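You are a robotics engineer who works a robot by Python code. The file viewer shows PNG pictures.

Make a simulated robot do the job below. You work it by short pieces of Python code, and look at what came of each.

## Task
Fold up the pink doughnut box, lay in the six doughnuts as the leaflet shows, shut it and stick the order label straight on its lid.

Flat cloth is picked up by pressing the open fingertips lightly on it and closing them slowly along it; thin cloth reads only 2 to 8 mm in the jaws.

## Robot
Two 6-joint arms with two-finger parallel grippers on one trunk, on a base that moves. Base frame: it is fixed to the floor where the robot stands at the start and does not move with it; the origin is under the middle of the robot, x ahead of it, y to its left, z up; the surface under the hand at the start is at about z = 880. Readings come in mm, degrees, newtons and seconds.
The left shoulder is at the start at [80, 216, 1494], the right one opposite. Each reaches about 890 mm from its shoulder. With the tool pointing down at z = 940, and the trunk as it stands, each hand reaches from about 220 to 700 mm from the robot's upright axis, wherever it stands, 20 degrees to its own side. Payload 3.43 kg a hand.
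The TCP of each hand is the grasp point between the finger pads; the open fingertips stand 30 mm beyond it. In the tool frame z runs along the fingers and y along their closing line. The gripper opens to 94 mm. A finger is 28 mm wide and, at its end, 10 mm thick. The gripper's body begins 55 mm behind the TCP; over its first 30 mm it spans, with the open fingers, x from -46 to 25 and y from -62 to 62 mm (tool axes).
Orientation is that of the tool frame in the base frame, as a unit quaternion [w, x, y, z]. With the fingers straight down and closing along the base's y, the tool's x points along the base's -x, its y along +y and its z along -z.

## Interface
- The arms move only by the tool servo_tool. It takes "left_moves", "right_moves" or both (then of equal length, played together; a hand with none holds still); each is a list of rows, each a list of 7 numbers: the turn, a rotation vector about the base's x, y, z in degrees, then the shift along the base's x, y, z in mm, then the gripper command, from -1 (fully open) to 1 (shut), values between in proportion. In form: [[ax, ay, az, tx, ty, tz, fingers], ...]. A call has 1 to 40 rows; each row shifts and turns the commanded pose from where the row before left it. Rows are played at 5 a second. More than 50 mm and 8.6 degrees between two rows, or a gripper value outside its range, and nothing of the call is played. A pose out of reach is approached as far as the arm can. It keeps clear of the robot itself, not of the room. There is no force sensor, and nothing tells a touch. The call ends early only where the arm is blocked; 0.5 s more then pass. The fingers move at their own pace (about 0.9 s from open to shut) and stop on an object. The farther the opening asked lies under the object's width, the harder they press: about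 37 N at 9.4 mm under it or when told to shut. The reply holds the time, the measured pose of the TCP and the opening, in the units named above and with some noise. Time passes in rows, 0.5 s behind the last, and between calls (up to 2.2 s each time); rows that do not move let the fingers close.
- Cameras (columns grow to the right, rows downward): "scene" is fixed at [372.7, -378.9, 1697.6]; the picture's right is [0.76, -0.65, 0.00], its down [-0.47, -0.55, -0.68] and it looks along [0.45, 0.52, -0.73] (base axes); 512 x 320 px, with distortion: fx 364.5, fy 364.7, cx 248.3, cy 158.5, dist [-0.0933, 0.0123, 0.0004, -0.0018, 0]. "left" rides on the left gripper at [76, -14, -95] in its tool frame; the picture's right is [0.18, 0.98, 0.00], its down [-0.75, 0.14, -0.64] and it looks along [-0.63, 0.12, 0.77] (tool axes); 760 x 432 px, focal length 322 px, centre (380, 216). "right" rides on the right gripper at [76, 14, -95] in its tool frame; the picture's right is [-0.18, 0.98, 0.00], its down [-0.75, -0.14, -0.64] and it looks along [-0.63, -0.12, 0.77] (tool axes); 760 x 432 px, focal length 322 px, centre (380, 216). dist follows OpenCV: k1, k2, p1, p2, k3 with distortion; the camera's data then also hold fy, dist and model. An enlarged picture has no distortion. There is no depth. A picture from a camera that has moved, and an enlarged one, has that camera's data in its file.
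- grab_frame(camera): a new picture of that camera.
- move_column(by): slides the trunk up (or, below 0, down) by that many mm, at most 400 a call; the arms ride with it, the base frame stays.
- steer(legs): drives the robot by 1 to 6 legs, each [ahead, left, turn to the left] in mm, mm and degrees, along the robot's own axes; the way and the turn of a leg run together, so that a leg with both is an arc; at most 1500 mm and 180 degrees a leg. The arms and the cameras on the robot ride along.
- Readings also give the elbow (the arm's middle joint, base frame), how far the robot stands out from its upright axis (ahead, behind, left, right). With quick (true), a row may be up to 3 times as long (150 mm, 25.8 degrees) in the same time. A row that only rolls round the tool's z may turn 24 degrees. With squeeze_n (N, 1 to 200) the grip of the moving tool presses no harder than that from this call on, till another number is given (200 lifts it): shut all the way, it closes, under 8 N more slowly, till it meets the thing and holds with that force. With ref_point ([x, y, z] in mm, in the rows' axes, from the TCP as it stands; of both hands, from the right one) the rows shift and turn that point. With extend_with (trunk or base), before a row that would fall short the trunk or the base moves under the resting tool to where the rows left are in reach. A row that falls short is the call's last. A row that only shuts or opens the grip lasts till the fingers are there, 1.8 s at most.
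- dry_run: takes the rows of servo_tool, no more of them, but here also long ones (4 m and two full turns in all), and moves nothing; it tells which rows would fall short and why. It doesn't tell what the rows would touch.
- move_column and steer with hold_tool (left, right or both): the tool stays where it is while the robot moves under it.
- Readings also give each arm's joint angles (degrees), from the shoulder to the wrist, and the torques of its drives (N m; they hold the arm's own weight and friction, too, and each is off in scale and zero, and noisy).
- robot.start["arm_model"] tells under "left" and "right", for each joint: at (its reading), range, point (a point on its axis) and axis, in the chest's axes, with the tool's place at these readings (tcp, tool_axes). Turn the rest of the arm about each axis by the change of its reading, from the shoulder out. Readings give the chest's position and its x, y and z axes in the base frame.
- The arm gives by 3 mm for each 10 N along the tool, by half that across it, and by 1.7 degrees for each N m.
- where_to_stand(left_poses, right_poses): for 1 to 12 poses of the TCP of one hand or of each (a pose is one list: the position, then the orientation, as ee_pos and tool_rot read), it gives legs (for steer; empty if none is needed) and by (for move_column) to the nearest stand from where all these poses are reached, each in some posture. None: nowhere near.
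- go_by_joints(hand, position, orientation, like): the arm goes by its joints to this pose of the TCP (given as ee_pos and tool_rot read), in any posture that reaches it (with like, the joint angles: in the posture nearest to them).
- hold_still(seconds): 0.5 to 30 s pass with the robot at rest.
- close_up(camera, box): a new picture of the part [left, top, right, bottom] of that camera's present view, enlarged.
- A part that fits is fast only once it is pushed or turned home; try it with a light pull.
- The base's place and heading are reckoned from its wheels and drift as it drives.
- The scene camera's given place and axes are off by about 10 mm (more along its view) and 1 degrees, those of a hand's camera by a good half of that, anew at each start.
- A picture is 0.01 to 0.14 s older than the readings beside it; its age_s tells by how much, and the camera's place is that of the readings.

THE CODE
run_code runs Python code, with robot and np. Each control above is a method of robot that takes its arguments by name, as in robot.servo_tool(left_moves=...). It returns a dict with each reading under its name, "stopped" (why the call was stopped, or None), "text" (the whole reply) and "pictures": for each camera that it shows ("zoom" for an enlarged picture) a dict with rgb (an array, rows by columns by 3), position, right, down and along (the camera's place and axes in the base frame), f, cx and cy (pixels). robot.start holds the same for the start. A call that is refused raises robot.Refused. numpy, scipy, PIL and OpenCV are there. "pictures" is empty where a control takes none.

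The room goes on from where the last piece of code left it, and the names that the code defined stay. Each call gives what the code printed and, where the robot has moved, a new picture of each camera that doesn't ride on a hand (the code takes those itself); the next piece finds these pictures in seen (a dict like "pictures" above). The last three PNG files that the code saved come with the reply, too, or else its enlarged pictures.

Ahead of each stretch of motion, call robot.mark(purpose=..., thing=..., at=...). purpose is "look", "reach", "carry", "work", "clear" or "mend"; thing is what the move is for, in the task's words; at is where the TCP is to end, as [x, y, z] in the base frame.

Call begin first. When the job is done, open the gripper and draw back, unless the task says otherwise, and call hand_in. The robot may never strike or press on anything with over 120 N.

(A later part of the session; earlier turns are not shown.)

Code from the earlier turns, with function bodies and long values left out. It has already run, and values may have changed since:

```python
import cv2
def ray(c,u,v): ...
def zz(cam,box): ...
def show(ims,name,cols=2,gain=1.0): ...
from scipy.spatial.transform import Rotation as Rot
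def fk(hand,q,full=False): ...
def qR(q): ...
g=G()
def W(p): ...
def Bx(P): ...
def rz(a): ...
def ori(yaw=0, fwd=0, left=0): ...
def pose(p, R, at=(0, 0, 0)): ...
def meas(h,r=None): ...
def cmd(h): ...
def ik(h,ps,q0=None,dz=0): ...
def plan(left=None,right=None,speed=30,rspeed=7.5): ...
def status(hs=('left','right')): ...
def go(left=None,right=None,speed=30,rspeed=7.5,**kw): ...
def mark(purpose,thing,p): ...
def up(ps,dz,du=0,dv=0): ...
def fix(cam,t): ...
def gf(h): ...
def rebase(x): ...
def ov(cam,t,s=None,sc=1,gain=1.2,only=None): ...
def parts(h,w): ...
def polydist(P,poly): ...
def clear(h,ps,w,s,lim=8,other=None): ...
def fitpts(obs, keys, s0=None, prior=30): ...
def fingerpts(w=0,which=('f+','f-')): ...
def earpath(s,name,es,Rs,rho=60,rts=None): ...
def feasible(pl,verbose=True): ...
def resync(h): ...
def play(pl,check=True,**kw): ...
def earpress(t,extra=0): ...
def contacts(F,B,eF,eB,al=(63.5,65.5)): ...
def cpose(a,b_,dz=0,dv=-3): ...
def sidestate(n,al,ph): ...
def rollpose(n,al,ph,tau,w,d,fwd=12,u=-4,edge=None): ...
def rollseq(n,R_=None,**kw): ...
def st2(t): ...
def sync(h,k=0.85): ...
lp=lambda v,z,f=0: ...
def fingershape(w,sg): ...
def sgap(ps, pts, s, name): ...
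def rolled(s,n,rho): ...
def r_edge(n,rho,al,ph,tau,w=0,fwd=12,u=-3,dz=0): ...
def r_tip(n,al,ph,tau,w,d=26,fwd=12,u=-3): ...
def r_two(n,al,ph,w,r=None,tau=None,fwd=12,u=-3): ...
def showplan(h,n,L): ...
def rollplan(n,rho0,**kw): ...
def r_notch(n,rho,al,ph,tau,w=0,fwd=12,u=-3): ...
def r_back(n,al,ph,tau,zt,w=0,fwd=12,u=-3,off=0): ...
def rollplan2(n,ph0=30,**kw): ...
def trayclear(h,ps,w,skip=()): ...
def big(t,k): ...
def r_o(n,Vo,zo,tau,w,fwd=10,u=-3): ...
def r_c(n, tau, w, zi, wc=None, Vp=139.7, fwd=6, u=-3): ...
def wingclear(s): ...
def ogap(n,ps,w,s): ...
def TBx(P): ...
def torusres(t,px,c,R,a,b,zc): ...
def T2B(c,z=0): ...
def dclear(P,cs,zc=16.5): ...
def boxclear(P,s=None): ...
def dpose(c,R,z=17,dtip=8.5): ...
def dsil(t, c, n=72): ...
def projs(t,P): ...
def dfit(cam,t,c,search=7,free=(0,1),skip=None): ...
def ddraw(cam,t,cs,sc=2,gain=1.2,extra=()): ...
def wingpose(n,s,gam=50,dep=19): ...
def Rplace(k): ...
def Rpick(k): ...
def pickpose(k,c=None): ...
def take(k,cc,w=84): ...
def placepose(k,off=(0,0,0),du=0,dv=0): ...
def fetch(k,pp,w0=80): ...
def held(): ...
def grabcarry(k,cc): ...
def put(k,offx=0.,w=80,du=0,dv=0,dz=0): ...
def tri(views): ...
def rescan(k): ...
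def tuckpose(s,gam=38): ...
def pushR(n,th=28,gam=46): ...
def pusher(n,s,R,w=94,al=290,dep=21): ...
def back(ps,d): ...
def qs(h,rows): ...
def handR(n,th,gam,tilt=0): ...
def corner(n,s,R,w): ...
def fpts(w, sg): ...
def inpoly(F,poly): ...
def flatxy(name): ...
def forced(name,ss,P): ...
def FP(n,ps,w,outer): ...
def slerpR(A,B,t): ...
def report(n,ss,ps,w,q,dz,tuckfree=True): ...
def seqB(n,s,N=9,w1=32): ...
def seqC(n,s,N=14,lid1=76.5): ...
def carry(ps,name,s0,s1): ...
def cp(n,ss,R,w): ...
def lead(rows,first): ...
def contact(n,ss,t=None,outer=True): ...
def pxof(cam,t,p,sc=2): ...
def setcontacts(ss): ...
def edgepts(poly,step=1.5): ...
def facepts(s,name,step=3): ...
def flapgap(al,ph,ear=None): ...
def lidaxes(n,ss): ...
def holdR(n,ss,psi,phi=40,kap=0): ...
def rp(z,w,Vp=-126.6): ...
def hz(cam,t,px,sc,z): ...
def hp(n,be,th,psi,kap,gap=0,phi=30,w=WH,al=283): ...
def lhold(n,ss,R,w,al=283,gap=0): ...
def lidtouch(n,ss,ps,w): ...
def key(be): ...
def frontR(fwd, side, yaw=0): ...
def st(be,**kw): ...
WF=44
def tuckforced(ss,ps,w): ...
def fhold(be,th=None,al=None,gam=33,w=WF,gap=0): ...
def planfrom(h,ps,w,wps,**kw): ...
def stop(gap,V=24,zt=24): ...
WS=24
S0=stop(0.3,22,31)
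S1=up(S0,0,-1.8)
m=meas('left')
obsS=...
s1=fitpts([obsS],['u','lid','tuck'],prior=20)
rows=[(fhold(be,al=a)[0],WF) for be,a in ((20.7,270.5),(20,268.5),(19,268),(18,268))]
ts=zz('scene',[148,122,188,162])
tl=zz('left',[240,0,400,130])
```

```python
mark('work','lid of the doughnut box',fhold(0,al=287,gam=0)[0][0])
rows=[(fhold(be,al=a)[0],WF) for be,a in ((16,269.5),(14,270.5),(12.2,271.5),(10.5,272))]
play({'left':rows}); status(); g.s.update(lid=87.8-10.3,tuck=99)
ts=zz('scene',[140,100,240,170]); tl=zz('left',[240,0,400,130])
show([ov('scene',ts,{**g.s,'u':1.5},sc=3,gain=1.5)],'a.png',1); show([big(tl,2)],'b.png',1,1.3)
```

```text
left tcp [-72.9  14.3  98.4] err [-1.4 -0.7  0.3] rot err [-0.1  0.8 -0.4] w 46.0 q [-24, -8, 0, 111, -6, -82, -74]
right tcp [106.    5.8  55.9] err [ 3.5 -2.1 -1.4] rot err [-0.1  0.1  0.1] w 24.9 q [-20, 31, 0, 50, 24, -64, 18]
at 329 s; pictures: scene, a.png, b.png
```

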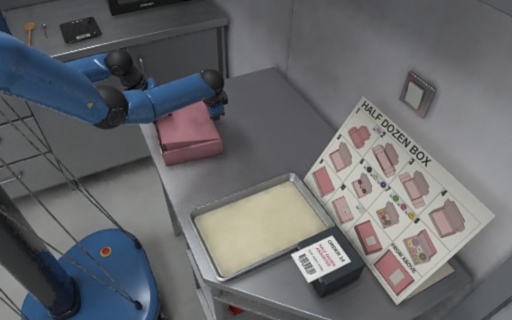

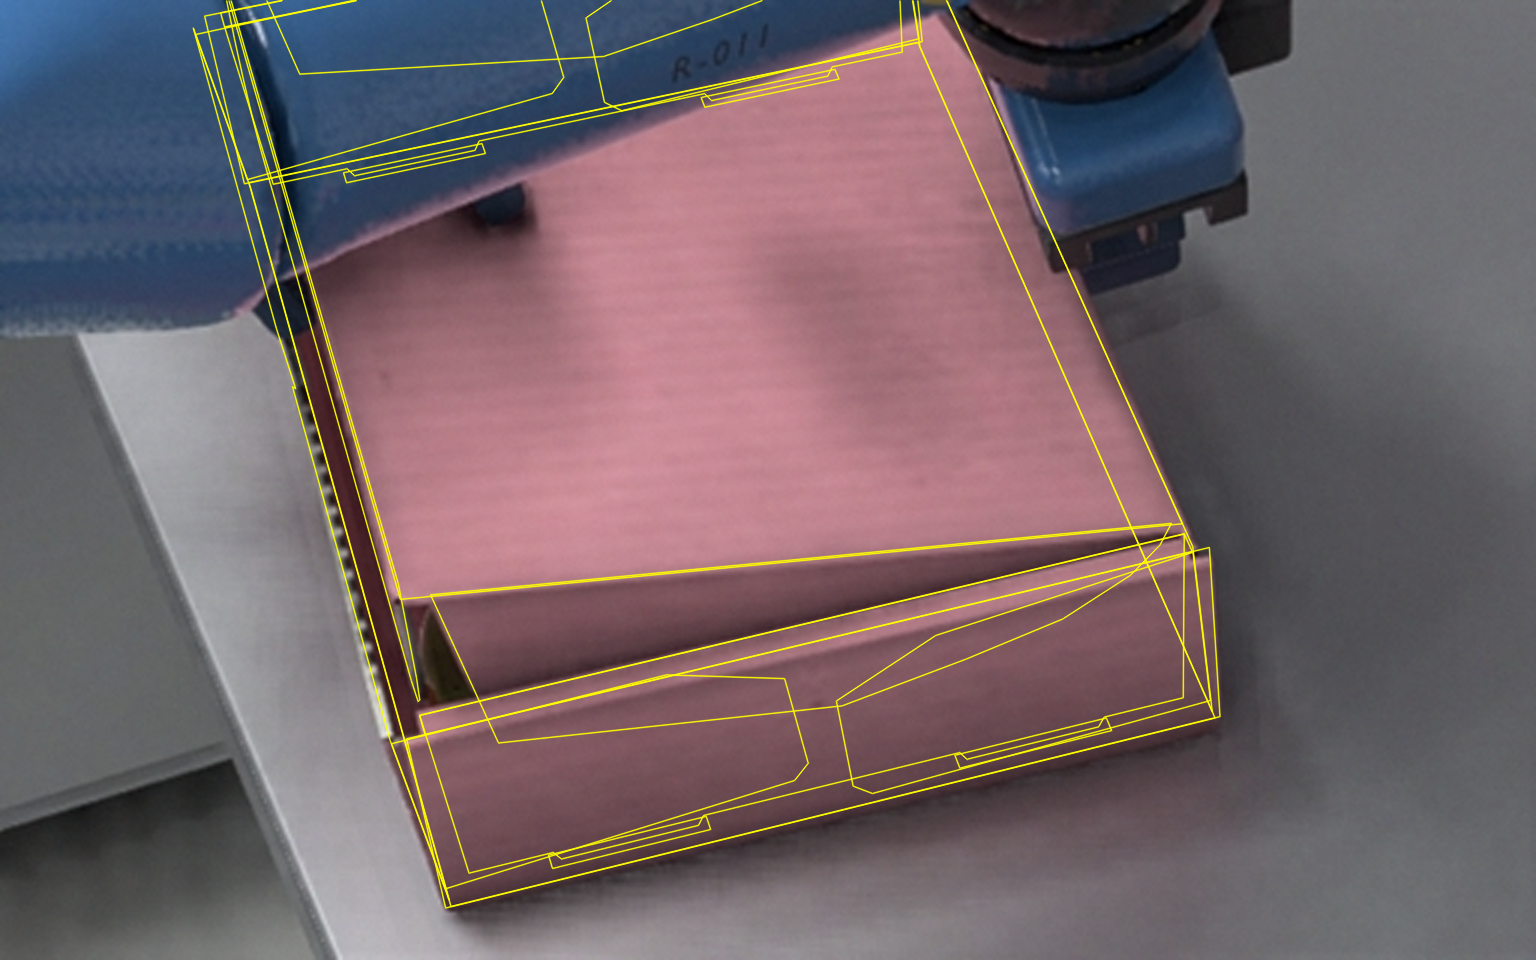

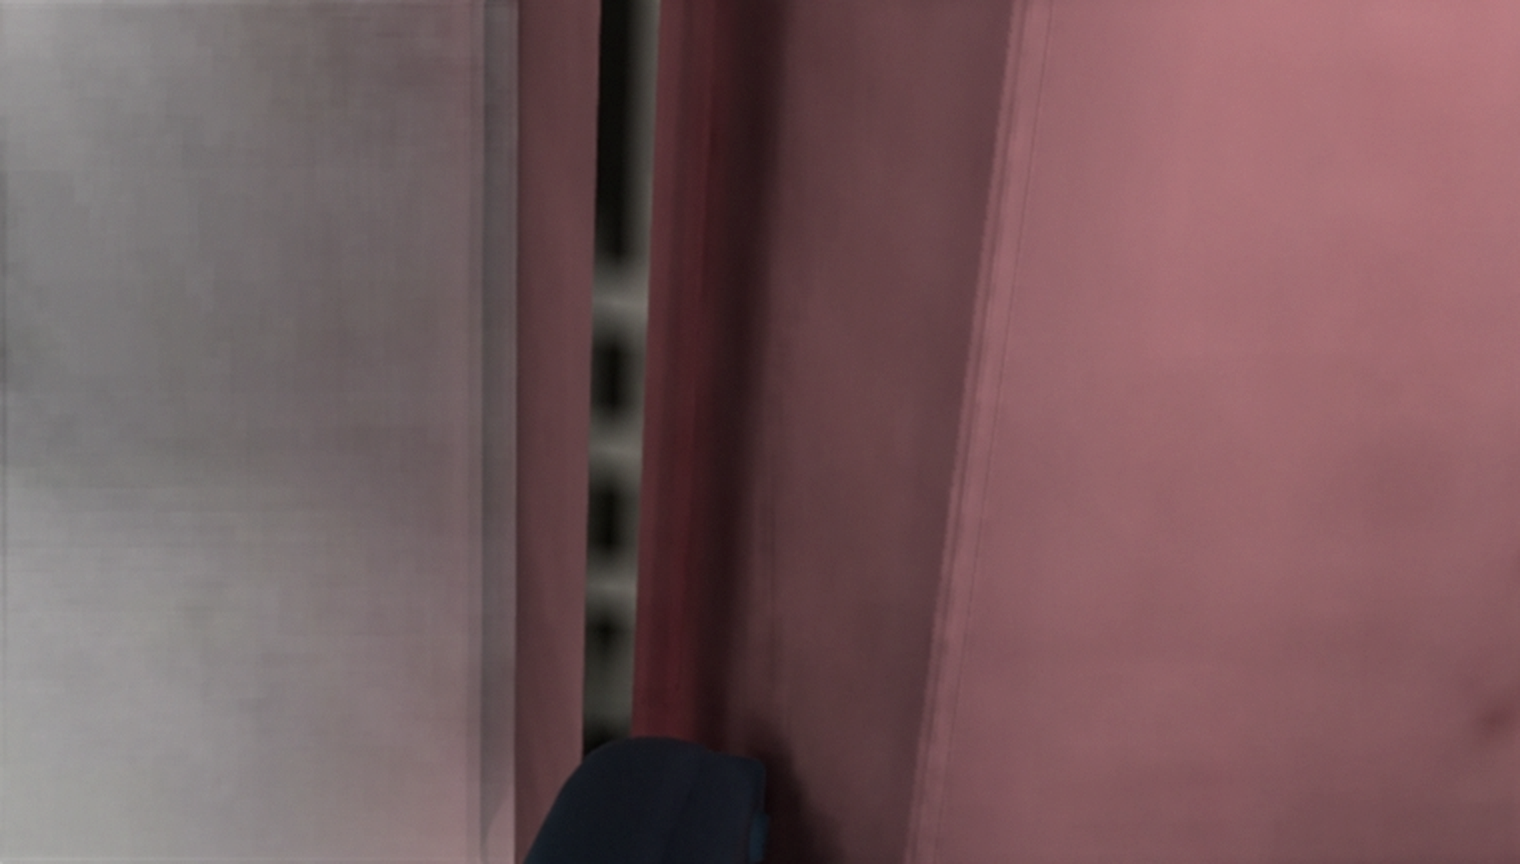

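```python
rebase([1.3,0,0])
K=[(10.3,277.5,31),(9.6,281,26),(8.3,284,20),(6.6,286,14.5),(4.8,287,9.5),(3,287,5.5),(1.3,287,2),(0,287,-0.5),(-1.0,287,-1.5)]
rows=[(fhold(be,al=a,gam=ga)[0],WF) for be,a,ga in K]
q=None
for (ps,w),(be,a,ga) in zip(rows,K):
    q,e=ik('left',ps,q); print(be,ps[0].round(1),q[4:].round(),clear('left',ps,w,st(be,tuck=91,F=84),6,('right',meas('right'),WS)))
play({'left':rows}); status(); g.s.update(lid=87.8,tuck=90)
ts=zz('scene',[140,100,240,170]); tl=gf('left'); tr_=gf('right')
show([ov('scene',ts,sc=3,gain=1.5,only=['F','B','lid','s','t'])],'a.png',1); show([tl,tr_],'b.png',1,1.3)
```

```text
10.3 [-76.4  15.   99.5] [ -6. -84. -73.] ['f+~lid -0', 'f-~F 5', 'f-~tuck -1', 'hands 40']
9.6 [-78.5  15.  100.8] [ -5. -89. -74.] ['f+~lid -0', 'f-~tuck 2', 'hands 37']
8.3 [-80.1  15.  100.4] [ -3. -94. -75.] ['f+~lid -0', 'hands 31']
6.6 [-81.   15.   98.3] [ -2. -98. -75.] ['f+~lid -0', 'hands 27']
4.8 [-81.   15.   95.3] [  -1. -100.  -76.] ['f+~lid -0', 'hands 22']
3 [-80.2  15.   91.7] [  -1. -102.  -76.] ['f+~lid -0', 'hands 18']
1.3 [-79.5  15.   88.1] [  -0. -103.  -76.] ['f+~lid -0', 'hands 16']
0 [-79.   15.   85.3] [   0. -103.  -76.] ['f+~lid -1', 'f-~F 6', 'hands 14']
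-1.0 [-79.   15.   82.8] [   0. -103.  -76.] ['f+~lid -1', 'f-~F 5', 'hands 14']
left tcp [-77.8  15.1  84.7] err [1.2 0.1 1.9] rot err [-0.2 -0.2 -0. ] w 44.9 q [-21, 3, 0, 99, 0, -103, -76]
right tcp [101.4   7.2  56. ] err [ 0.2 -0.8 -1.3] rot err [-0.1  0.3 -0.2] w 24.4 q [-20, 31, 0, 50, 24, -64, 19]
at 331 s; pictures: scene, a.png, b.png
```

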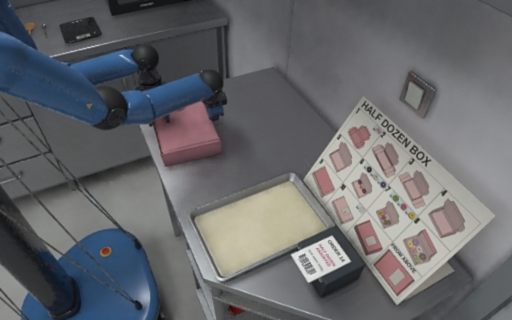

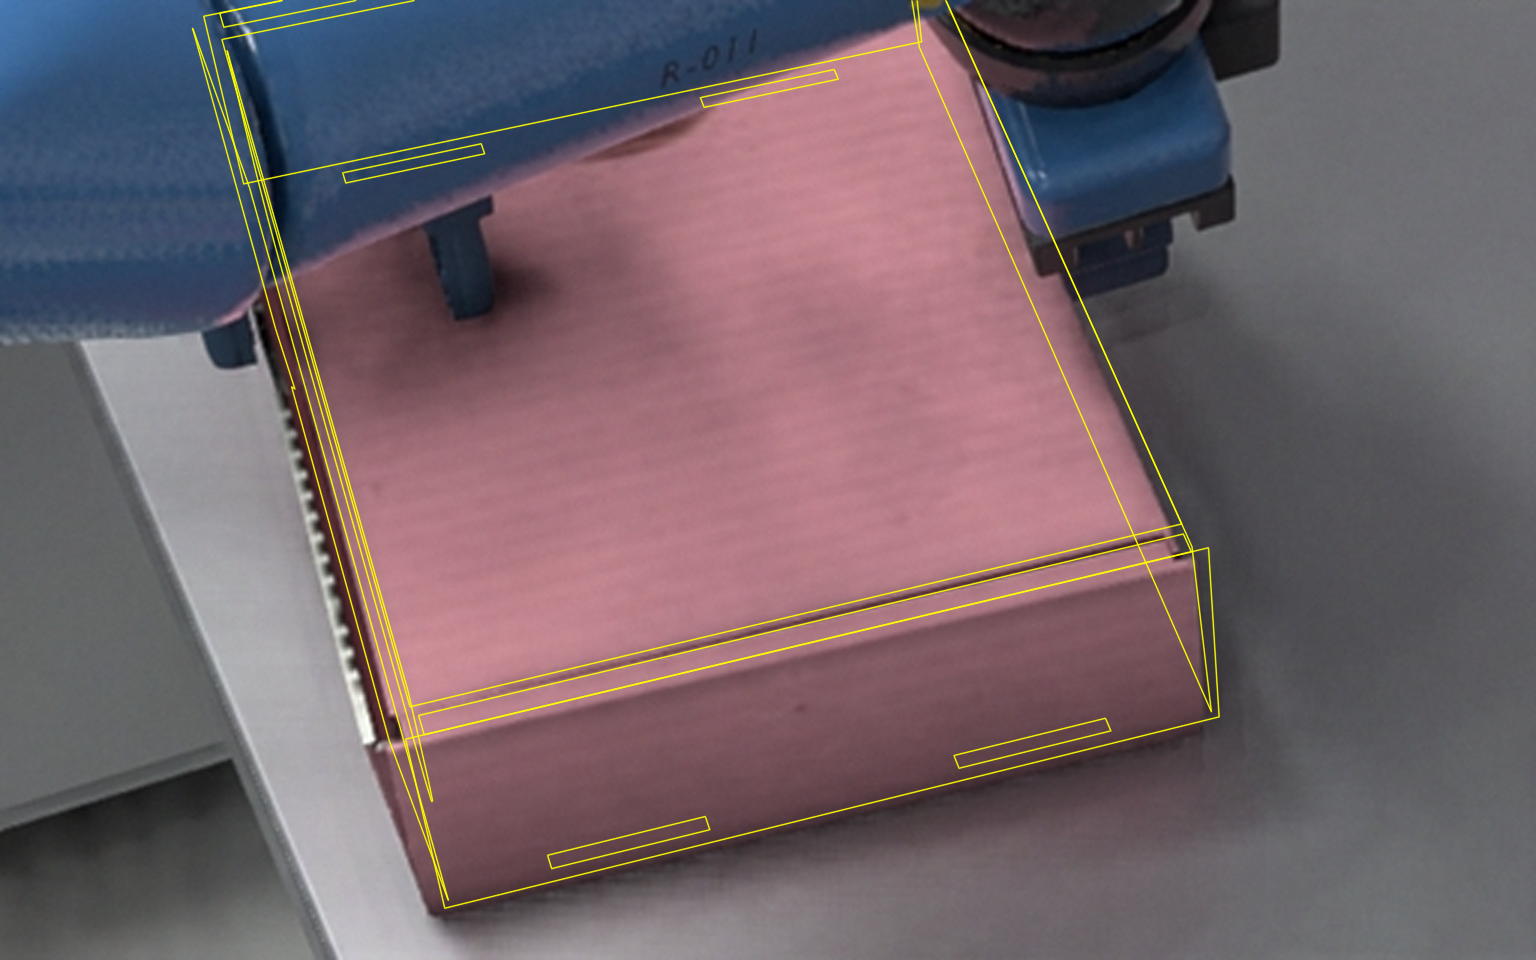

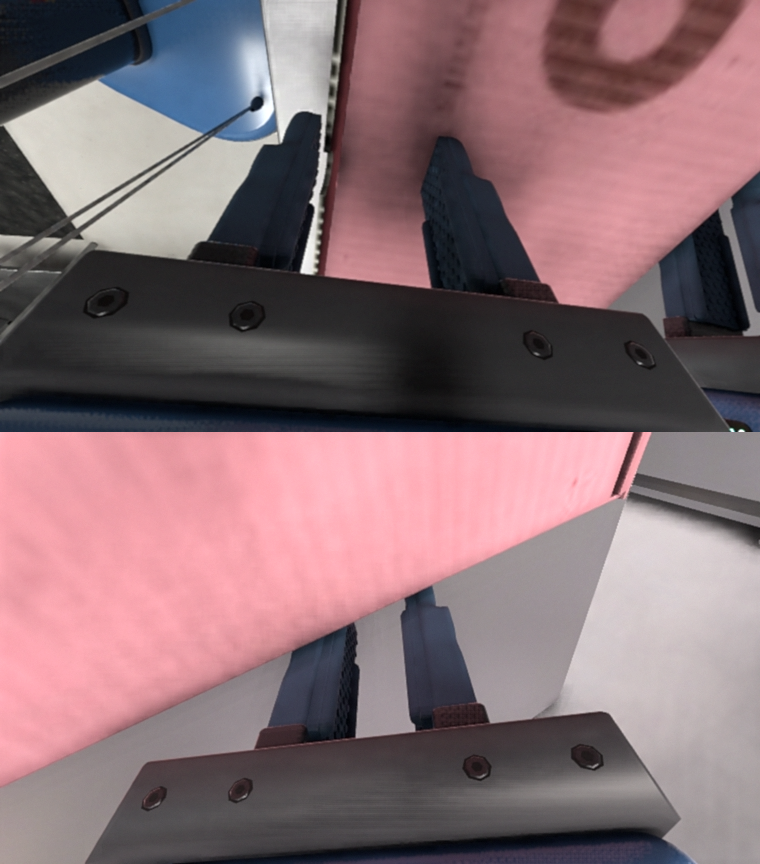

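```python
zt=zz('scene',[280,215,372,303]); zk=zz('scene',[368,245,420,298]); zk2=zz('scene',[348,215,390,258])
show([big(zt,3)],'a.png',1,1.2); show([big(zk,3)],'b.png',1,1.2); show([big(zk2,3)],'c.png',1,1.2)
print(g.deg, Bx(g.TO), (g.TB.T@g.B).round(3), g.r['chest position'], robot.start['chest position'])
```

```text
-20.922792471677933 [ 20.38 -52.24   0.  ] [[ 0.99  0.1   0.  ]
 [-0.1   0.99  0.  ]
 [ 0.    0.    1.  ]] [294.1, 515.1, 1496.1] [1.0, -0.2, 1494.4]
at 331 s; pictures: a.png, b.png, c.png
```

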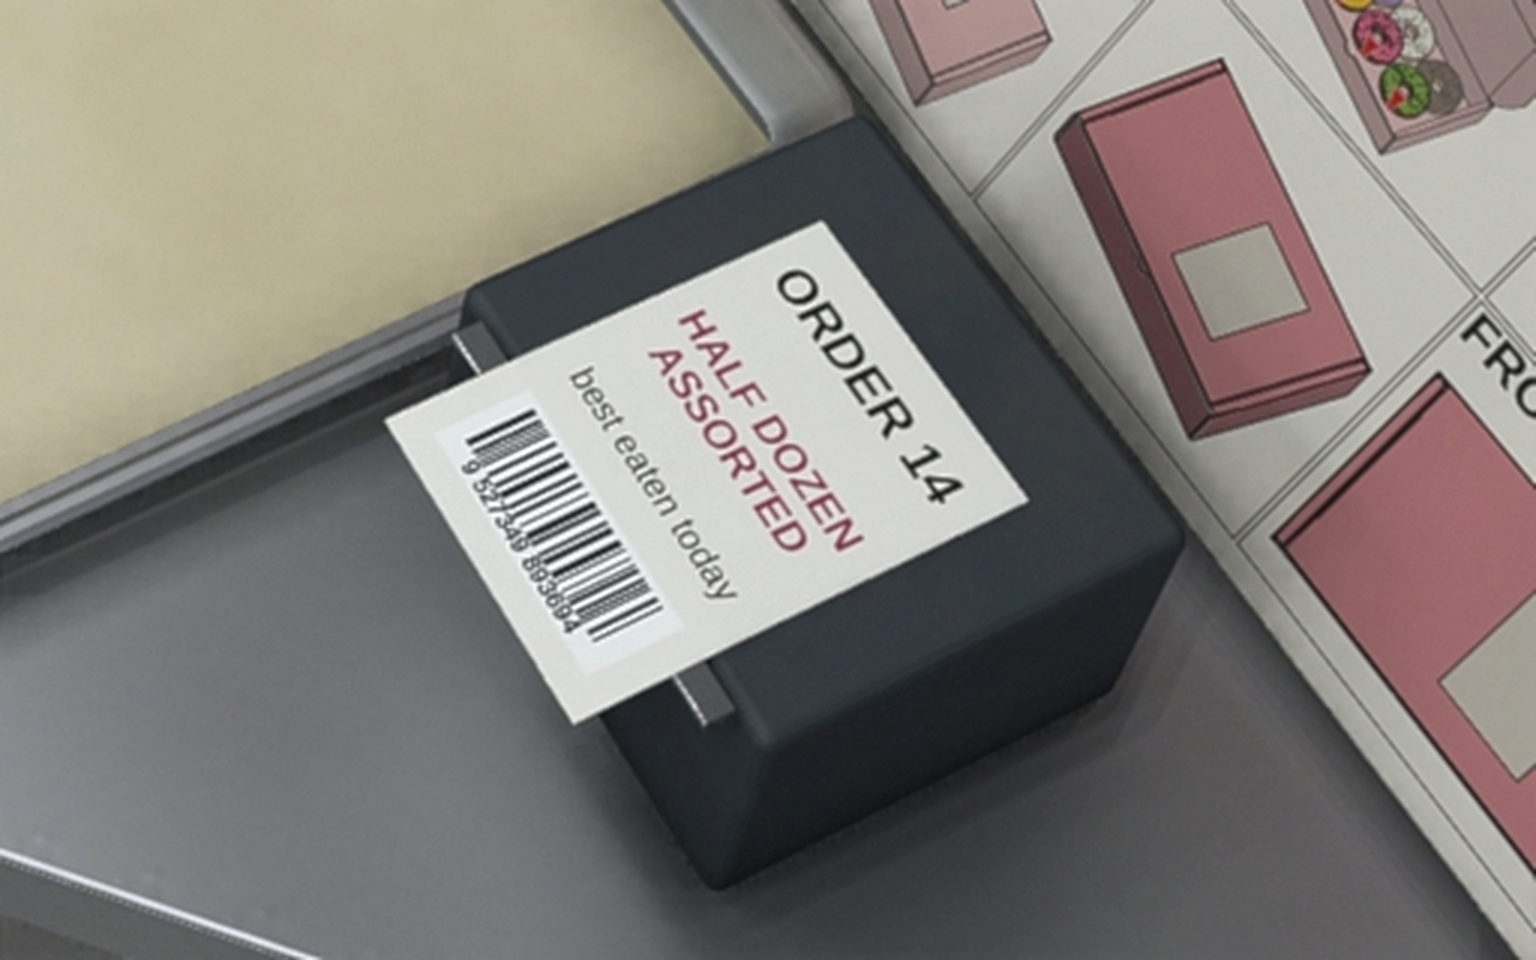

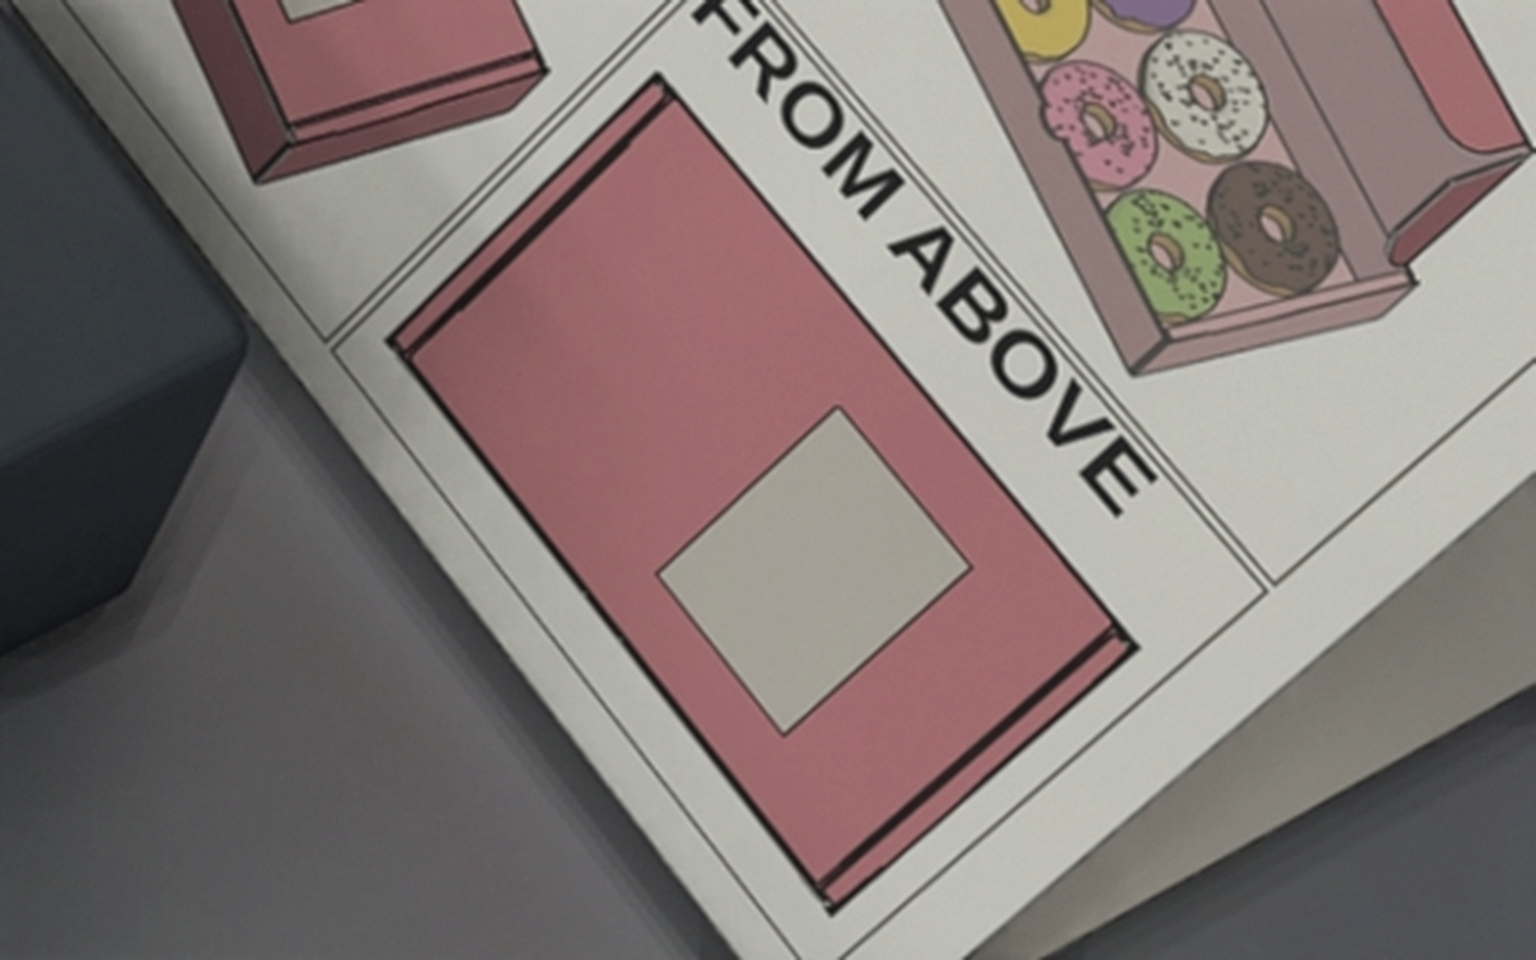

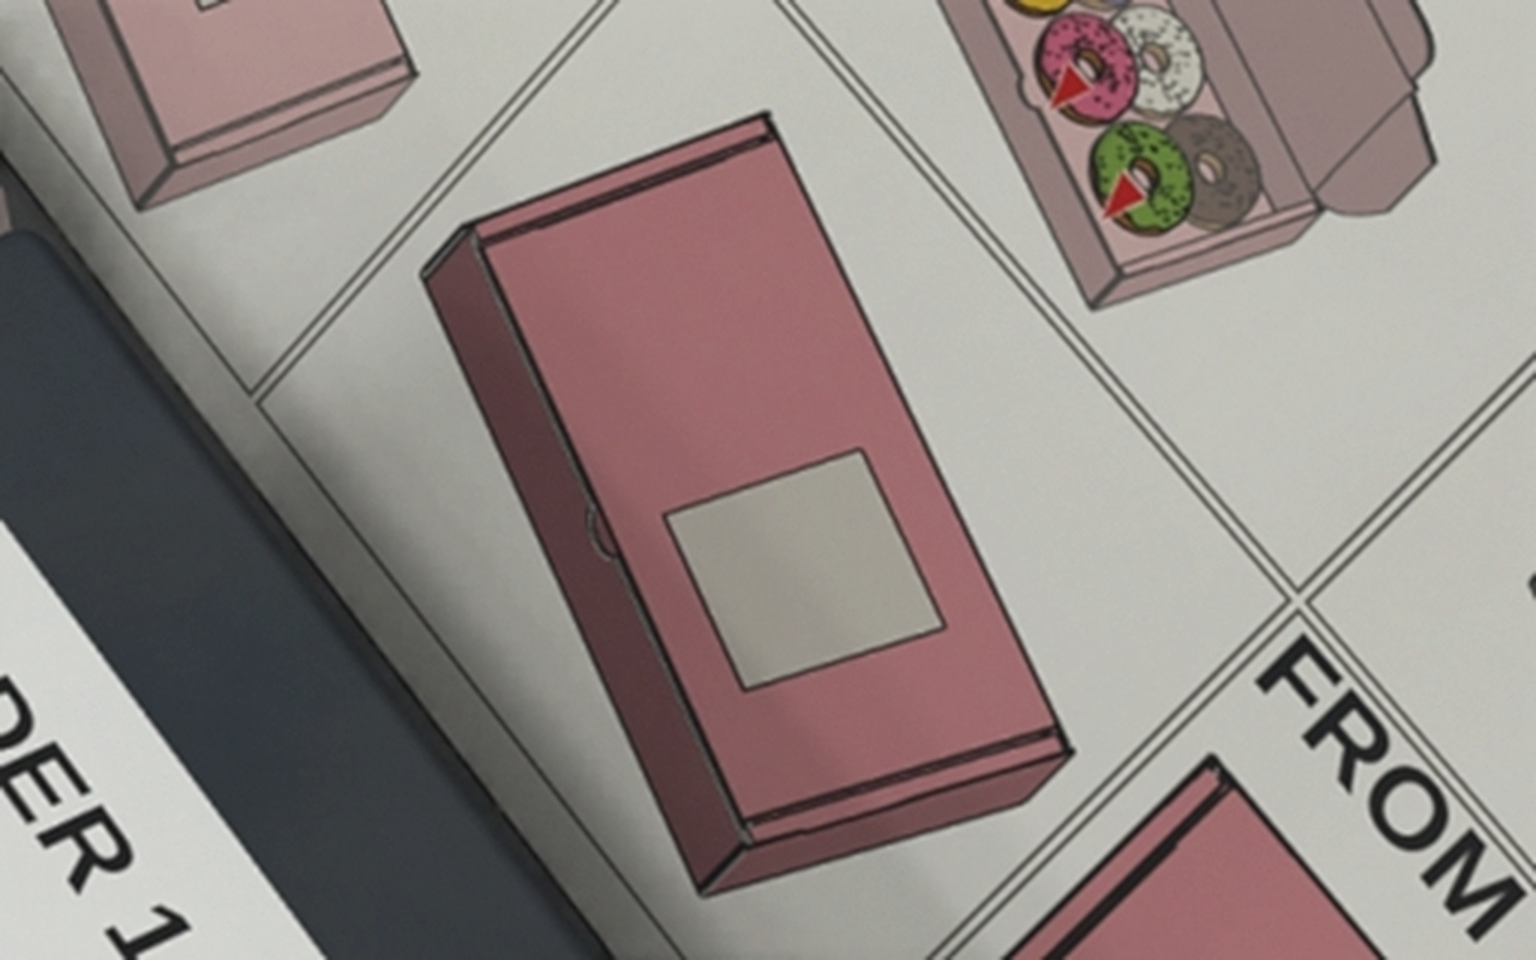

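```python
Hm=cv2.getPerspectiveTransform(np.float32([(387,341),(657,73),(1140,648),(832,915)]),np.float32([(-90.5,137),(90.5,137),(90.5,-137),(-90.5,-137)]))
q=cv2.perspectiveTransform(np.float32([[(657,574),(838,406),(973,567),(784,736)]]),Hm)[0]; print(q.round(1),q.mean(0))
def hT(cam,t,px,sc,z):
    t=fix(cam,t); d=ray(t,px[0]/sc,px[1]/sc)@g.TB; o=TBx(t['position']); return o+d*(z-o[2])/d[2]
LC=np.array([hT('scene',zt,p,3,74) for p in [(384,419),(821,220),(1029,500),(575,724)]]); print(LC.round(1))
print('len',np.linalg.norm(LC[1]-LC[0]),np.linalg.norm(LC[2]-LC[3]),'wid',np.linalg.norm(LC[3]-LC[0]),np.linalg.norm(LC[2]-LC[1]))
print('bar',[hT('scene',zt,p,3,73).round(1) for p in [(455,337),(708,724),(733,712)]],'body',[hT('scene',zt,p,3,73).round(1) for p in [(468,295),(765,745),(1183,538)]],hT('scene',zt,(718,890),3,0).round(1))
ax=(LC[1]-LC[0]+LC[2]-LC[3]); lyaw=np.degrees(np.arctan2(ax[1],ax[0])); print('yaw',lyaw)
def T2W(p): return Bx(g.TO+g.TB@np.asarray(p,float))
RT=g.B.T@g.TB
tip=(LC[0]+LC[3])/2+[16,0,0]
Rg=RT@rz(lyaw)@frontR(90,-1); G=pose(T2W(tip),Rg,(0,0,30))
for dz in (0,-80,-140,-200,-260):
    out=[]
    for ps in (back(G,70),G,up(G,30,-100),pose([-42,-39,69],frontR(80,-1),(0,0,30)),pose([-42,-39,100],frontR(70,-1),(0,0,30))):
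        qq,e=ik('right',ps,[-20,0,0,90,0,-40,0],dz); out.append((qq[[0,1,3,4,5,6]].round().astype(int).tolist(),round(e)))
    print(dz,out,'| L',ik('left',pose([40,-39,56],ori(0,8,-10),(0,0,30)),None,dz)[0].round())
```

```text
[[-56.9  -2.2]
 [ 56.7  -2.3]
 [ 57.3 -77.9]
 [-57.1 -77.9]] [  0.01 -40.06]
[[  47.5 -527.8   74. ]
 [ 161.3 -527.3   74. ]
 [ 161.6 -603.4   74. ]
 [  47.7 -603.9   74. ]]
len 113.86098108137968 113.8346939435499 wid 76.09641437571246 76.03498919742167
bar [array([  72. , -516.9,   73. ]), array([  72.6, -615.3,   73. ]), array([  78.6, -615.3,   73. ])] body [array([  80.1, -509.1,   73. ]), array([  80.5, -624. ,   73. ]), array([ 186.1, -624.2,   73. ])] [  82.5 -624.     0. ]
yaw 0.2657234381088843
0 [([61, 19, 37, -72, 66, -38], 0), ([53, 31, 16, -62, 63, -50], 7), ([64, 9, 58, -79, 66, -26], 0), ([-61, -2, 73, -88, -66, 17], 0), ([-59, -6, 89, -71, -65, -2], 0)] | L [-20.  17.   0.  81.   8. -87.  14.]
-80 [([61, 9, 68, -83, 61, -15], 0), ([53, 16, 58, -78, 54, -20], 0), ([64, 3, 80, -87, 64, -7], 0), ([-61, -7, 92, -81, -67, 1], 0), ([-59, -7, 105, -65, -71, -17], 0)] | L [ -20.   19.    0.   93.    8. -101.   16.]
-140 [([61, 6, 82, -89, 60, -2], 0), ([53, 13, 74, -87, 52, -5], 0), ([64, 2, 93, -92, 64, 5], 0), ([-61, -8, 104, -77, -69, -11], 0), ([-59, -6, 115, -62, -75, -27], 0)] | L [ -20.   22.    0.   99.    8. -111.   17.]
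-200 [([61, 6, 94, -95, 61, 11], 0), ([53, 12, 86, 84, -53, -171], 0), ([64, 2, 103, -97, 65, 17], 0), ([-61, -7, 114, -73, -72, -22], 0), ([-59, -3, 123, -60, -81, -37], 0)] | L [ -20.   25.    0.  103.    9. -115.   19.]
-260 [([61, 7, 103, 79, -62, -157], 0), ([53, 13, 95, 77, -54, -158], 0), ([64, 5, 111, 78, -66, -151], 0), ([-61, -4, 122, -70, -76, -33], 0), ([-59, 2, 130, -59, -87, -47], 0)] | L [ -20.   28.    0.  105.   10. -115.   20.]
at 331 s; pictures: none, as the robot has not moved
```

```python
def fkW(h,q,dz=0):
    r=g.r; Cc=np.array(r['chest position'],float)+[0,0,dz]; A=np.array(r['chest axes'],float).T; p,a=fk(h,np.array(q,float)); return (Bx(Cc+A@p),g.B.T@A@a)
def jpath(h,q0,q1,dz=0,n=10,lab=0):
    for t in np.linspace(0,1,n+1):
        ps=fkW(h,np.array(q0)*(1-t)+np.array(q1)*t,dz); P=np.vstack([p@ps[1].T+ps[0] for p in parts(h,20).values()])
        print('%.1f'%t,'tcp(table)',TBx(W(ps[0])).round(),'z',ps[1][:,2].round(2),'x',ps[1][:,0].round(2),'lowest %.0f'%P[:,2].min(),'end',TBx(W(ps[0]+ps[1][:,2]*(30+lab))).round())
c=cmd('right'); out=(np.array([95,-75,135.]),c[1]); q0,e=ik('right',out); print(q0.round(),e)
DZ=-65
Gpre=back(G,45); Ghi=up(Gpre,-DZ)
q1,e=ik('right',Ghi,[58,10,0,60,-80,60,-20]); print(q1.round(),e)
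jpath('right',q0,q1)
qa,e=ik('right',up(G,70,-70),q1,DZ); print(qa.round(),e)
Pl_hi=pose([-62,-40,125],frontR(78,-1),(0,0,30)); qb,e=ik('right',Pl_hi,[-61,-7,0,92,-81,-67,1],DZ); print(qb.round(),e)
jpath('right',qa,qb,DZ,lab=98)
```

```text
[-12.  21.   0.  79.  24. -85.  19.] 0.0001234329017376325
[ 58.  12.   0.  60. -79.  59. -21.] 5.527573165957652e-06
0.0 tcp(table) [ 72. -30. 135.] z [ 0.12  0.47 -0.88] x [-0.99  0.02 -0.12] lowest 98 end [ 77. -17. 109.]
0.1 tcp(table) [ 132. -127.  120.] z [ 0.4   0.31 -0.86] x [-0.91  0.15 -0.38] lowest 82 end [ 145. -119.   94.]
0.2 tcp(table) [ 169. -233.  119.] z [ 0.62  0.1  -0.78] x [-0.78  0.17 -0.61] lowest 84 end [ 188. -232.   96.]
0.3 tcp(table) [ 183. -336.  131.] z [ 0.77 -0.11 -0.63] x [-0.63  0.06 -0.78] lowest 101 end [ 206. -341.  112.]
0.4 tcp(table) [ 178. -425.  150.] z [ 0.85 -0.28 -0.45] x [-0.49 -0.13 -0.86] lowest 100 end [ 202. -436.  137.]
0.5 tcp(table) [ 159. -495.  172.] z [ 0.89 -0.37 -0.25] x [-0.39 -0.37 -0.84] lowest 95 end [ 185. -509.  164.]
0.6 tcp(table) [ 133. -543.  189.] z [ 0.92 -0.38 -0.09] x [-0.32 -0.6  -0.73] lowest 98 end [ 159. -557.  186.]
0.7 tcp(table) [ 103. -571.  195.] z [ 0.95 -0.32  0.03] x [-0.25 -0.79 -0.56] lowest 105 end [ 130. -583.  196.]
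0.8 tcp(table) [  70. -582.  189.] z [ 0.98 -0.2   0.08] x [-0.16 -0.92 -0.35] lowest 111 end [  98. -591.  191.]
0.9 tcp(table) [  33. -579.  169.] z [ 1.   -0.06  0.07] x [-0.05 -0.99 -0.15] lowest 97 end [  62. -584.  171.]
1.0 tcp(table) [ -11. -566.  139.] z [0.99 0.11 0.  ] x [ 0.11 -0.99  0.  ] lowest 81 end [  19. -566.  139.]
[ 61.   5.   0.  83. -89.  60.  -3.] 0.00015030182397196933
[-64.  -9.   0. 103. -76. -72.  -8.] 6.033176954896122e-05
0.0 tcp(table) [ -36. -559.  144.] z [0.99 0.11 0.  ] x [ 0.11 -0.99  0.  ] lowest 86 end [  92. -558.  144.]
0.1 tcp(table) [  25. -506.  149.] z [1.   0.09 0.01] x [ 0.09 -1.    0.  ] lowest 88 end [ 153. -507.  151.]
0.2 tcp(table) [  72. -442.  153.] z [1.   0.08 0.02] x [ 0.08 -1.    0.  ] lowest 90 end [ 200. -445.  156.]
0.3 tcp(table) [ 102. -371.  156.] z [1.   0.07 0.03] x [ 0.07 -1.   -0.01] lowest 93 end [ 230. -376.  159.]
0.4 tcp(table) [ 115. -297.  157.] z [1.   0.05 0.02] x [ 0.05 -1.   -0.02] lowest 95 end [ 243. -303.  160.]
0.5 tcp(table) [ 112. -224.  157.] z [1.   0.04 0.  ] x [ 0.04 -1.   -0.04] lowest 98 end [ 239. -232.  157.]
0.6 tcp(table) [  92. -155.  154.] z [ 1.    0.03 -0.03] x [ 0.03 -1.   -0.05] lowest 100 end [ 219. -163.  151.]
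0.7 tcp(table) [ 57. -93. 150.] z [ 1.    0.02 -0.06] x [ 0.02 -1.   -0.05] lowest 98 end [ 184. -103.  142.]
0.8 tcp(table) [ 10. -41. 144.] z [ 0.99  0.02 -0.11] x [ 0.01 -1.   -0.05] lowest 95 end [137. -52. 130.]
0.9 tcp(table) [-47.  -2. 138.] z [ 0.99  0.01 -0.16] x [ 0.   -1.   -0.03] lowest 92 end [ 79. -13. 118.]
1.0 tcp(table) [-110.   24.  131.] z [ 0.98  0.   -0.21] x [-0. -1.  0.] lowest 90 end [ 15.  11. 105.]
at 331 s; pictures: none, as the robot has not moved
```

```python
t=gf('scene'); tf=fix('scene',t); o=TBx(tf['position'])
def rT(px): return ray(tf,px[0],px[1])@g.TB
bl=o+rT((304,177))*(0-o[2])/rT((304,177))[2]; br=o+rT((397.5,305))*(0-o[2])/rT((397.5,305))[2]
d=rT((363,96.5)); e1=(br-bl)/np.linalg.norm(br-bl); tl_=o+d*((bl-o)@e1)/(d@e1); print(bl.round(),br.round(),tl_.round())
LEAF=np.array([bl,br,br+tl_-bl,tl_])
def leafgap(ps,lab=0):
    P=np.vstack([p@ps[1].T+ps[0] for p in parts('right',20).values()]+[np.array([[x_,0,30+lab] for x_ in (-38,0,38)])@ps[1].T+ps[0]])
    return polydist(np.array([TBx(W(p)) for p in P[::7]]+[TBx(W(p)) for p in P[-3:]]),LEAF).min()
M=fkW('right',[12,4,0,100,-15,-42,5]); print(M[0].round(),M[1].round(2))
qM=np.array([12,4,0,100,-15,-42,5.])
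for t_ in np.linspace(0,1,9):
    ps=fkW('right',qM*(1-t_)+q1*t_); P=np.vstack([p@ps[1].T+ps[0] for p in parts('right',20).values()]); print(TBx(W(ps[0])).round(),round(leafgap(ps)),round(P[:,2].min()))
print([round(leafgap(fkW('right',qa*(1-t_)+qb*t_,DZ),98)) for t_ in np.linspace(0,1,11)])
cl=cmd('left'); WAIT=pose([10,70,125],ori(0,14,-8),(0,0,30))
pl=plan(right=[(up(c,6,9),24,10),(up(c,45,14,-14),24,28),((np.array([85,-90,150.]),slerpR(c[1],M[1],0.3)),24,42),(M,24,42)],left=[(up(cl,4),44,6),(up(cl,22),44,16),(WAIT,30,25)],rspeed=8); feasible(pl)
for (pa,wa),(pb,wb) in zip(pl['left'],pl['right']): print(pa[0].round(),clear('left',pa,wa,g.s,8),pb[0].round(),clear('right',pb,wb,g.s,10,('left',pa,wa)))
```

```text
[ 240. -289.   -0.] [ 231. -719.    0.] [ 387. -292.  252.]
[ 164. -410.  207.] [[-0.48  0.19  0.86]
 [-0.06  0.97 -0.25]
 [-0.88 -0.18 -0.45]]
[ 106. -370.  207.] 182 157
[ 108. -433.  218.] 183 145
[ 102. -485.  228.] 192 138
[  92. -523.  233.] 203 136
[  79. -550.  231.] 213 135
[  64. -566.  219.] 220 134
[  45. -574.  199.] 226 119
[  20. -574.  171.] 233 100
[ -11. -566.  139.] 245 81
[193, 145, 109, 86, 76, 83, 129, 191, 253, 310, 362]
left 14 rows; ik err 0.0 margin 8 min [ -21    3    0  100    0 -107  -76] max [ -7   8   0 105   8 -98   4]
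right 14 rows; ik err 0.0 margin 33 min [-20   3   0  49 -15 -78   5] max [ 12  32   0 104  24 -42  26]
[-79.  15.  91.] ['f+~lid 5'] [109.   8.  62.] ['f+~B 7', 'f+~lid 7', 'f-~B 5', 'f-~lid 5', 'hands 18']
[-78.  16. 105.] [] [113.   1.  84.] ['hands 22']
[-71.  20. 109.] [] [112. -14. 107.] ['hands 33']
[-65.  25. 113.] [] [102. -44. 124.] ['hands 37']
[-58.  30. 117.] [] [ 91. -75. 141.] ['hands 53']
[-51.  35. 121.] [] [  90. -108.  153.] ['hands 79']
[-44.  40. 125.] [] [  99. -146.  160.] ['hands 116']
[-38.  45. 130.] [] [ 108. -184.  167.] ['hands 150']
[-31.  50. 134.] [] [ 117. -221.  173.] ['hands 184']
[-24.  55. 138.] [] [ 127. -259.  180.] ['hands 219']
[-17.  59. 142.] [] [ 136. -297.  187.] ['hands 245']
[-11.  64. 146.] [] [ 145. -334.  193.] ['hands 274']
[ -4.  69. 150.] [] [ 154. -372.  200.] ['hands 304']
[  3.  74. 154.] [] [ 164. -410.  207.] ['hands 336']
at 331 s; pictures: none, as the robot has not moved
```

```python
mark('clear','lid of the doughnut box',up(cl,24)[0])
play({'left':[(up(cl,4),44),(up(cl,10),44),(up(cl,24),44)],'right':[(up(c,0,3),24),(up(c,6,10),24),(up(c,26,13,-6),24)]}); status()
ts=zz('scene',[140,100,240,170]); tl=gf('left'); tr_=gf('right')
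show([ov('scene',ts,sc=3,gain=1.5,only=['F','B','lid','s','t'])],'a.png',1); show([tl,tr_],'b.png',1,1.3)
```

```text
left tcp [-79.2  14.3 106.5] err [-0.2 -0.7 -0.3] rot err [-0.2  0.  -0. ] w 44.9 q [-21, 4, 0, 103, 0, -107, -76]
right tcp [113.9   0.8  79.8] err [-0.3 -1.2 -3.5] rot err [-0.1  0.3 -0.2] w 24.4 q [-19, 31, 0, 54, 24, -68, 20]
at 332 s; pictures: scene, a.png, b.png
```

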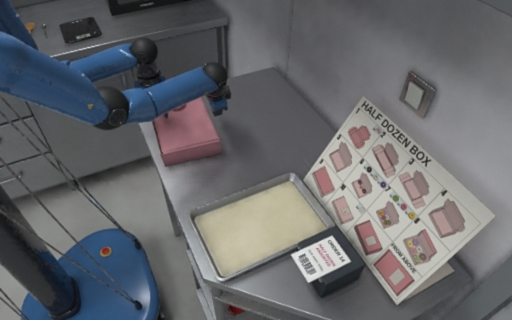

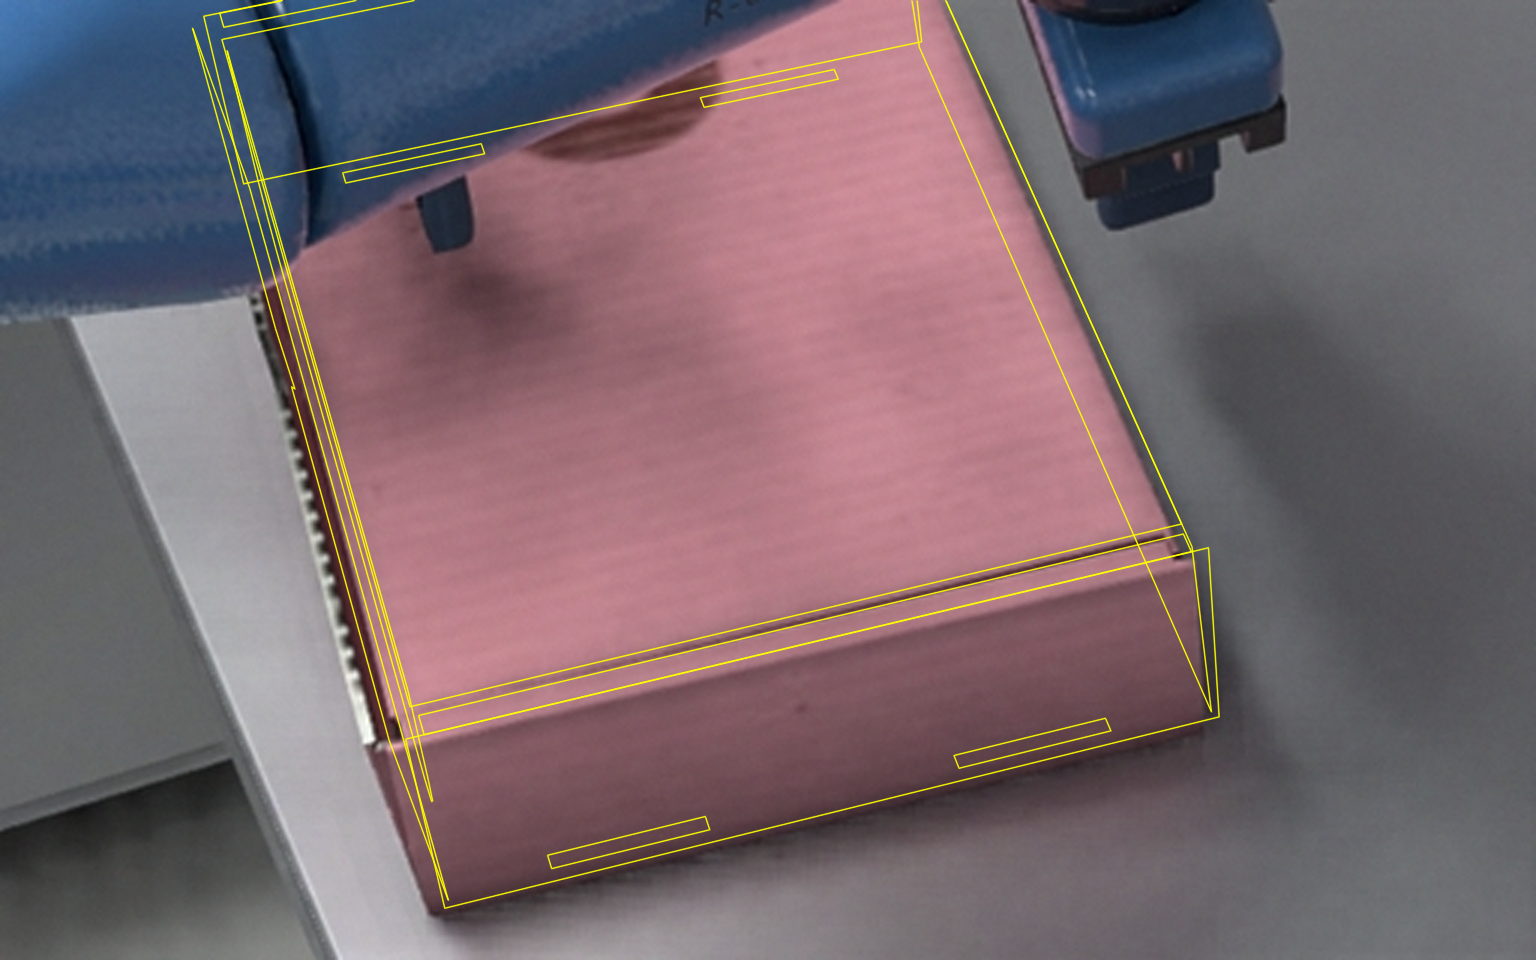

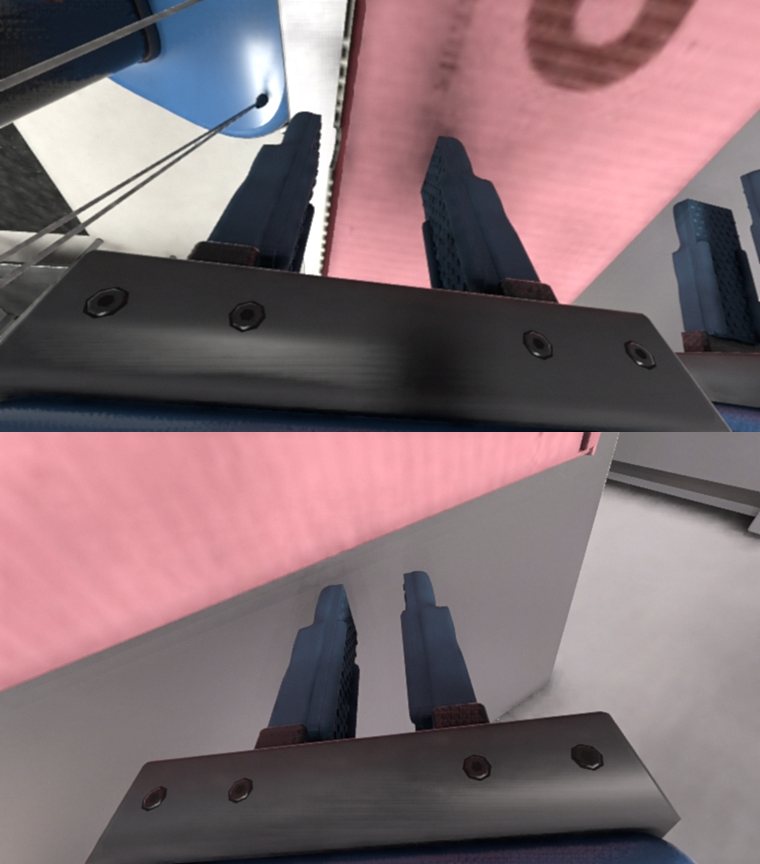

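```python
c=cmd('right'); cl=cmd('left'); WAIT=pose([10,75,120],ori(0,22,-8),(0,0,30))
M2=(np.array([120,-340,190.]),M[1])
pl=plan(right=[(up(c,22,0,-12),24,28),((np.array([90,-95,150.]),slerpR(c[1],M[1],0.3)),24,44),(M2,24,46)],left=[(WAIT,30,25)],rspeed=8.3); feasible(pl)
print([clear('right',pb,wb,g.s,10,('left',pa,wa)) for (pa,wa),(pb,wb) in zip(pl['left'],pl['right'])][:4])
mark('reach','order label',G[0])
play(pl); status()
def quat(R): x,y,z,w=Rot.from_matrix(g.B@R).as_quat(); return [float(w),float(x),float(y),float(z)]
def byjoints(h,ps,like):
    r=robot.go_by_joints(hand=h,position=[float(v) for v in W(ps[0])],orientation=quat(ps[1]),like=[float(v) for v in like]); g.r=r
    g.cmd[h]=(W(ps[0]),g.B@ps[1]); print(r['stopped']); status([h]); return r
print(np.round(qR(g.r['right_tool_rot'])-g.B@cmd('right')[1],2), np.round(g.r['right_tool_rot'],3), np.round(quat(cmd('right')[1]),3))
q1,e=ik('right',Ghi,[58,10,0,60,-80,60,-20]); print(q1.round(),e)
r=byjoints('right',Ghi,q1); print(r['text'][:700])
tr_=gf('right'); ts=gf('scene'); show([big(ts,2)],'a.png',1,1.2); show([big(tr_,2)],'b.png',1,1.2)
```

```text
left 12 rows; ik err 0.0 margin 9 min [ -19    3    0  104    2 -106  -70] max [ -7   4   0 109   9 -89   3]
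right 12 rows; ik err 0.0 margin 36 min [-18  -3   0  61 -29 -79  20] max [  1  29   0 106  23 -44  25]
[['hands 32'], ['hands 37'], ['hands 55'], ['hands 68']]
left tcp [ -0.9  78.  149.8] err [ 0.4 -0.9  2.2] rot err [-0.  -0.3 -0.1] w 30.8 q [-7, 2, 0, 109, 8, -89, 3]
right tcp [ 117.7 -342.2  184.2] err [-2.3 -2.2 -5.8] rot err [0.1 0.1 0.1] w 24.4 q [1, -4, 0, 105, -29, -44, 21]
[[-0. -0.  0.]
 [ 0.  0.  0.]
 [ 0.  0. -0.]] [ 0.48  0.19  0.83 -0.21] [ 0.48  0.19  0.83 -0.22]
[ 58.  12.   0.  61. -79.  59. -20.] 4.3412930122427545e-06
None
right tcp [  66.8 -617.4  138.7] err [ 0.2 -0.7 -0.3] rot err [ 0.2 -0.  -0.1] w 24.4 q [58, 12, 0, 60, -79, 59, -20]
t: 337.9
left_ee_pos: [825.7, 522.4, 1029.4]
left_tool_rot: [0.177, 0.166, 0.965, -0.103]
left_gripper_width: 30.8
left_joint angles: [-6.9, 2.4, 0.0, 109.0, 7.5, -88.8, 2.9]
left_joint torques: [-1.39, 11.56, 1.23, 8.79, 0.29, 0.64, -0.11]
left_elbow: [474.1, 685.9, 1135.2]
right_ee_pos: [640.5, -151.2, 1018.6]
right_tool_rot: [0.432, -0.43, 0.561, -0.56]
right_gripper_width: 24.4
right_joint angles: [58.2, 12.1, 0.0, 60.3, -79.1, 59.2, -20.5]
right_joint torques: [1.3, 9.58, 1.68, 9.68, 1.43, 0.48, 0.09]
right_elbow: [354.8, 178.7, 1150.2]
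trunk travel left (down, up): [-831.0, 9.0]
robot x, y, heading: [296.8, 514.3, -14.0]
stands out: [539.0, 351.0, 367.0, 664.0]
chest position: [294.7,
at 338 s; pictures: scene, a.png, b.png
```

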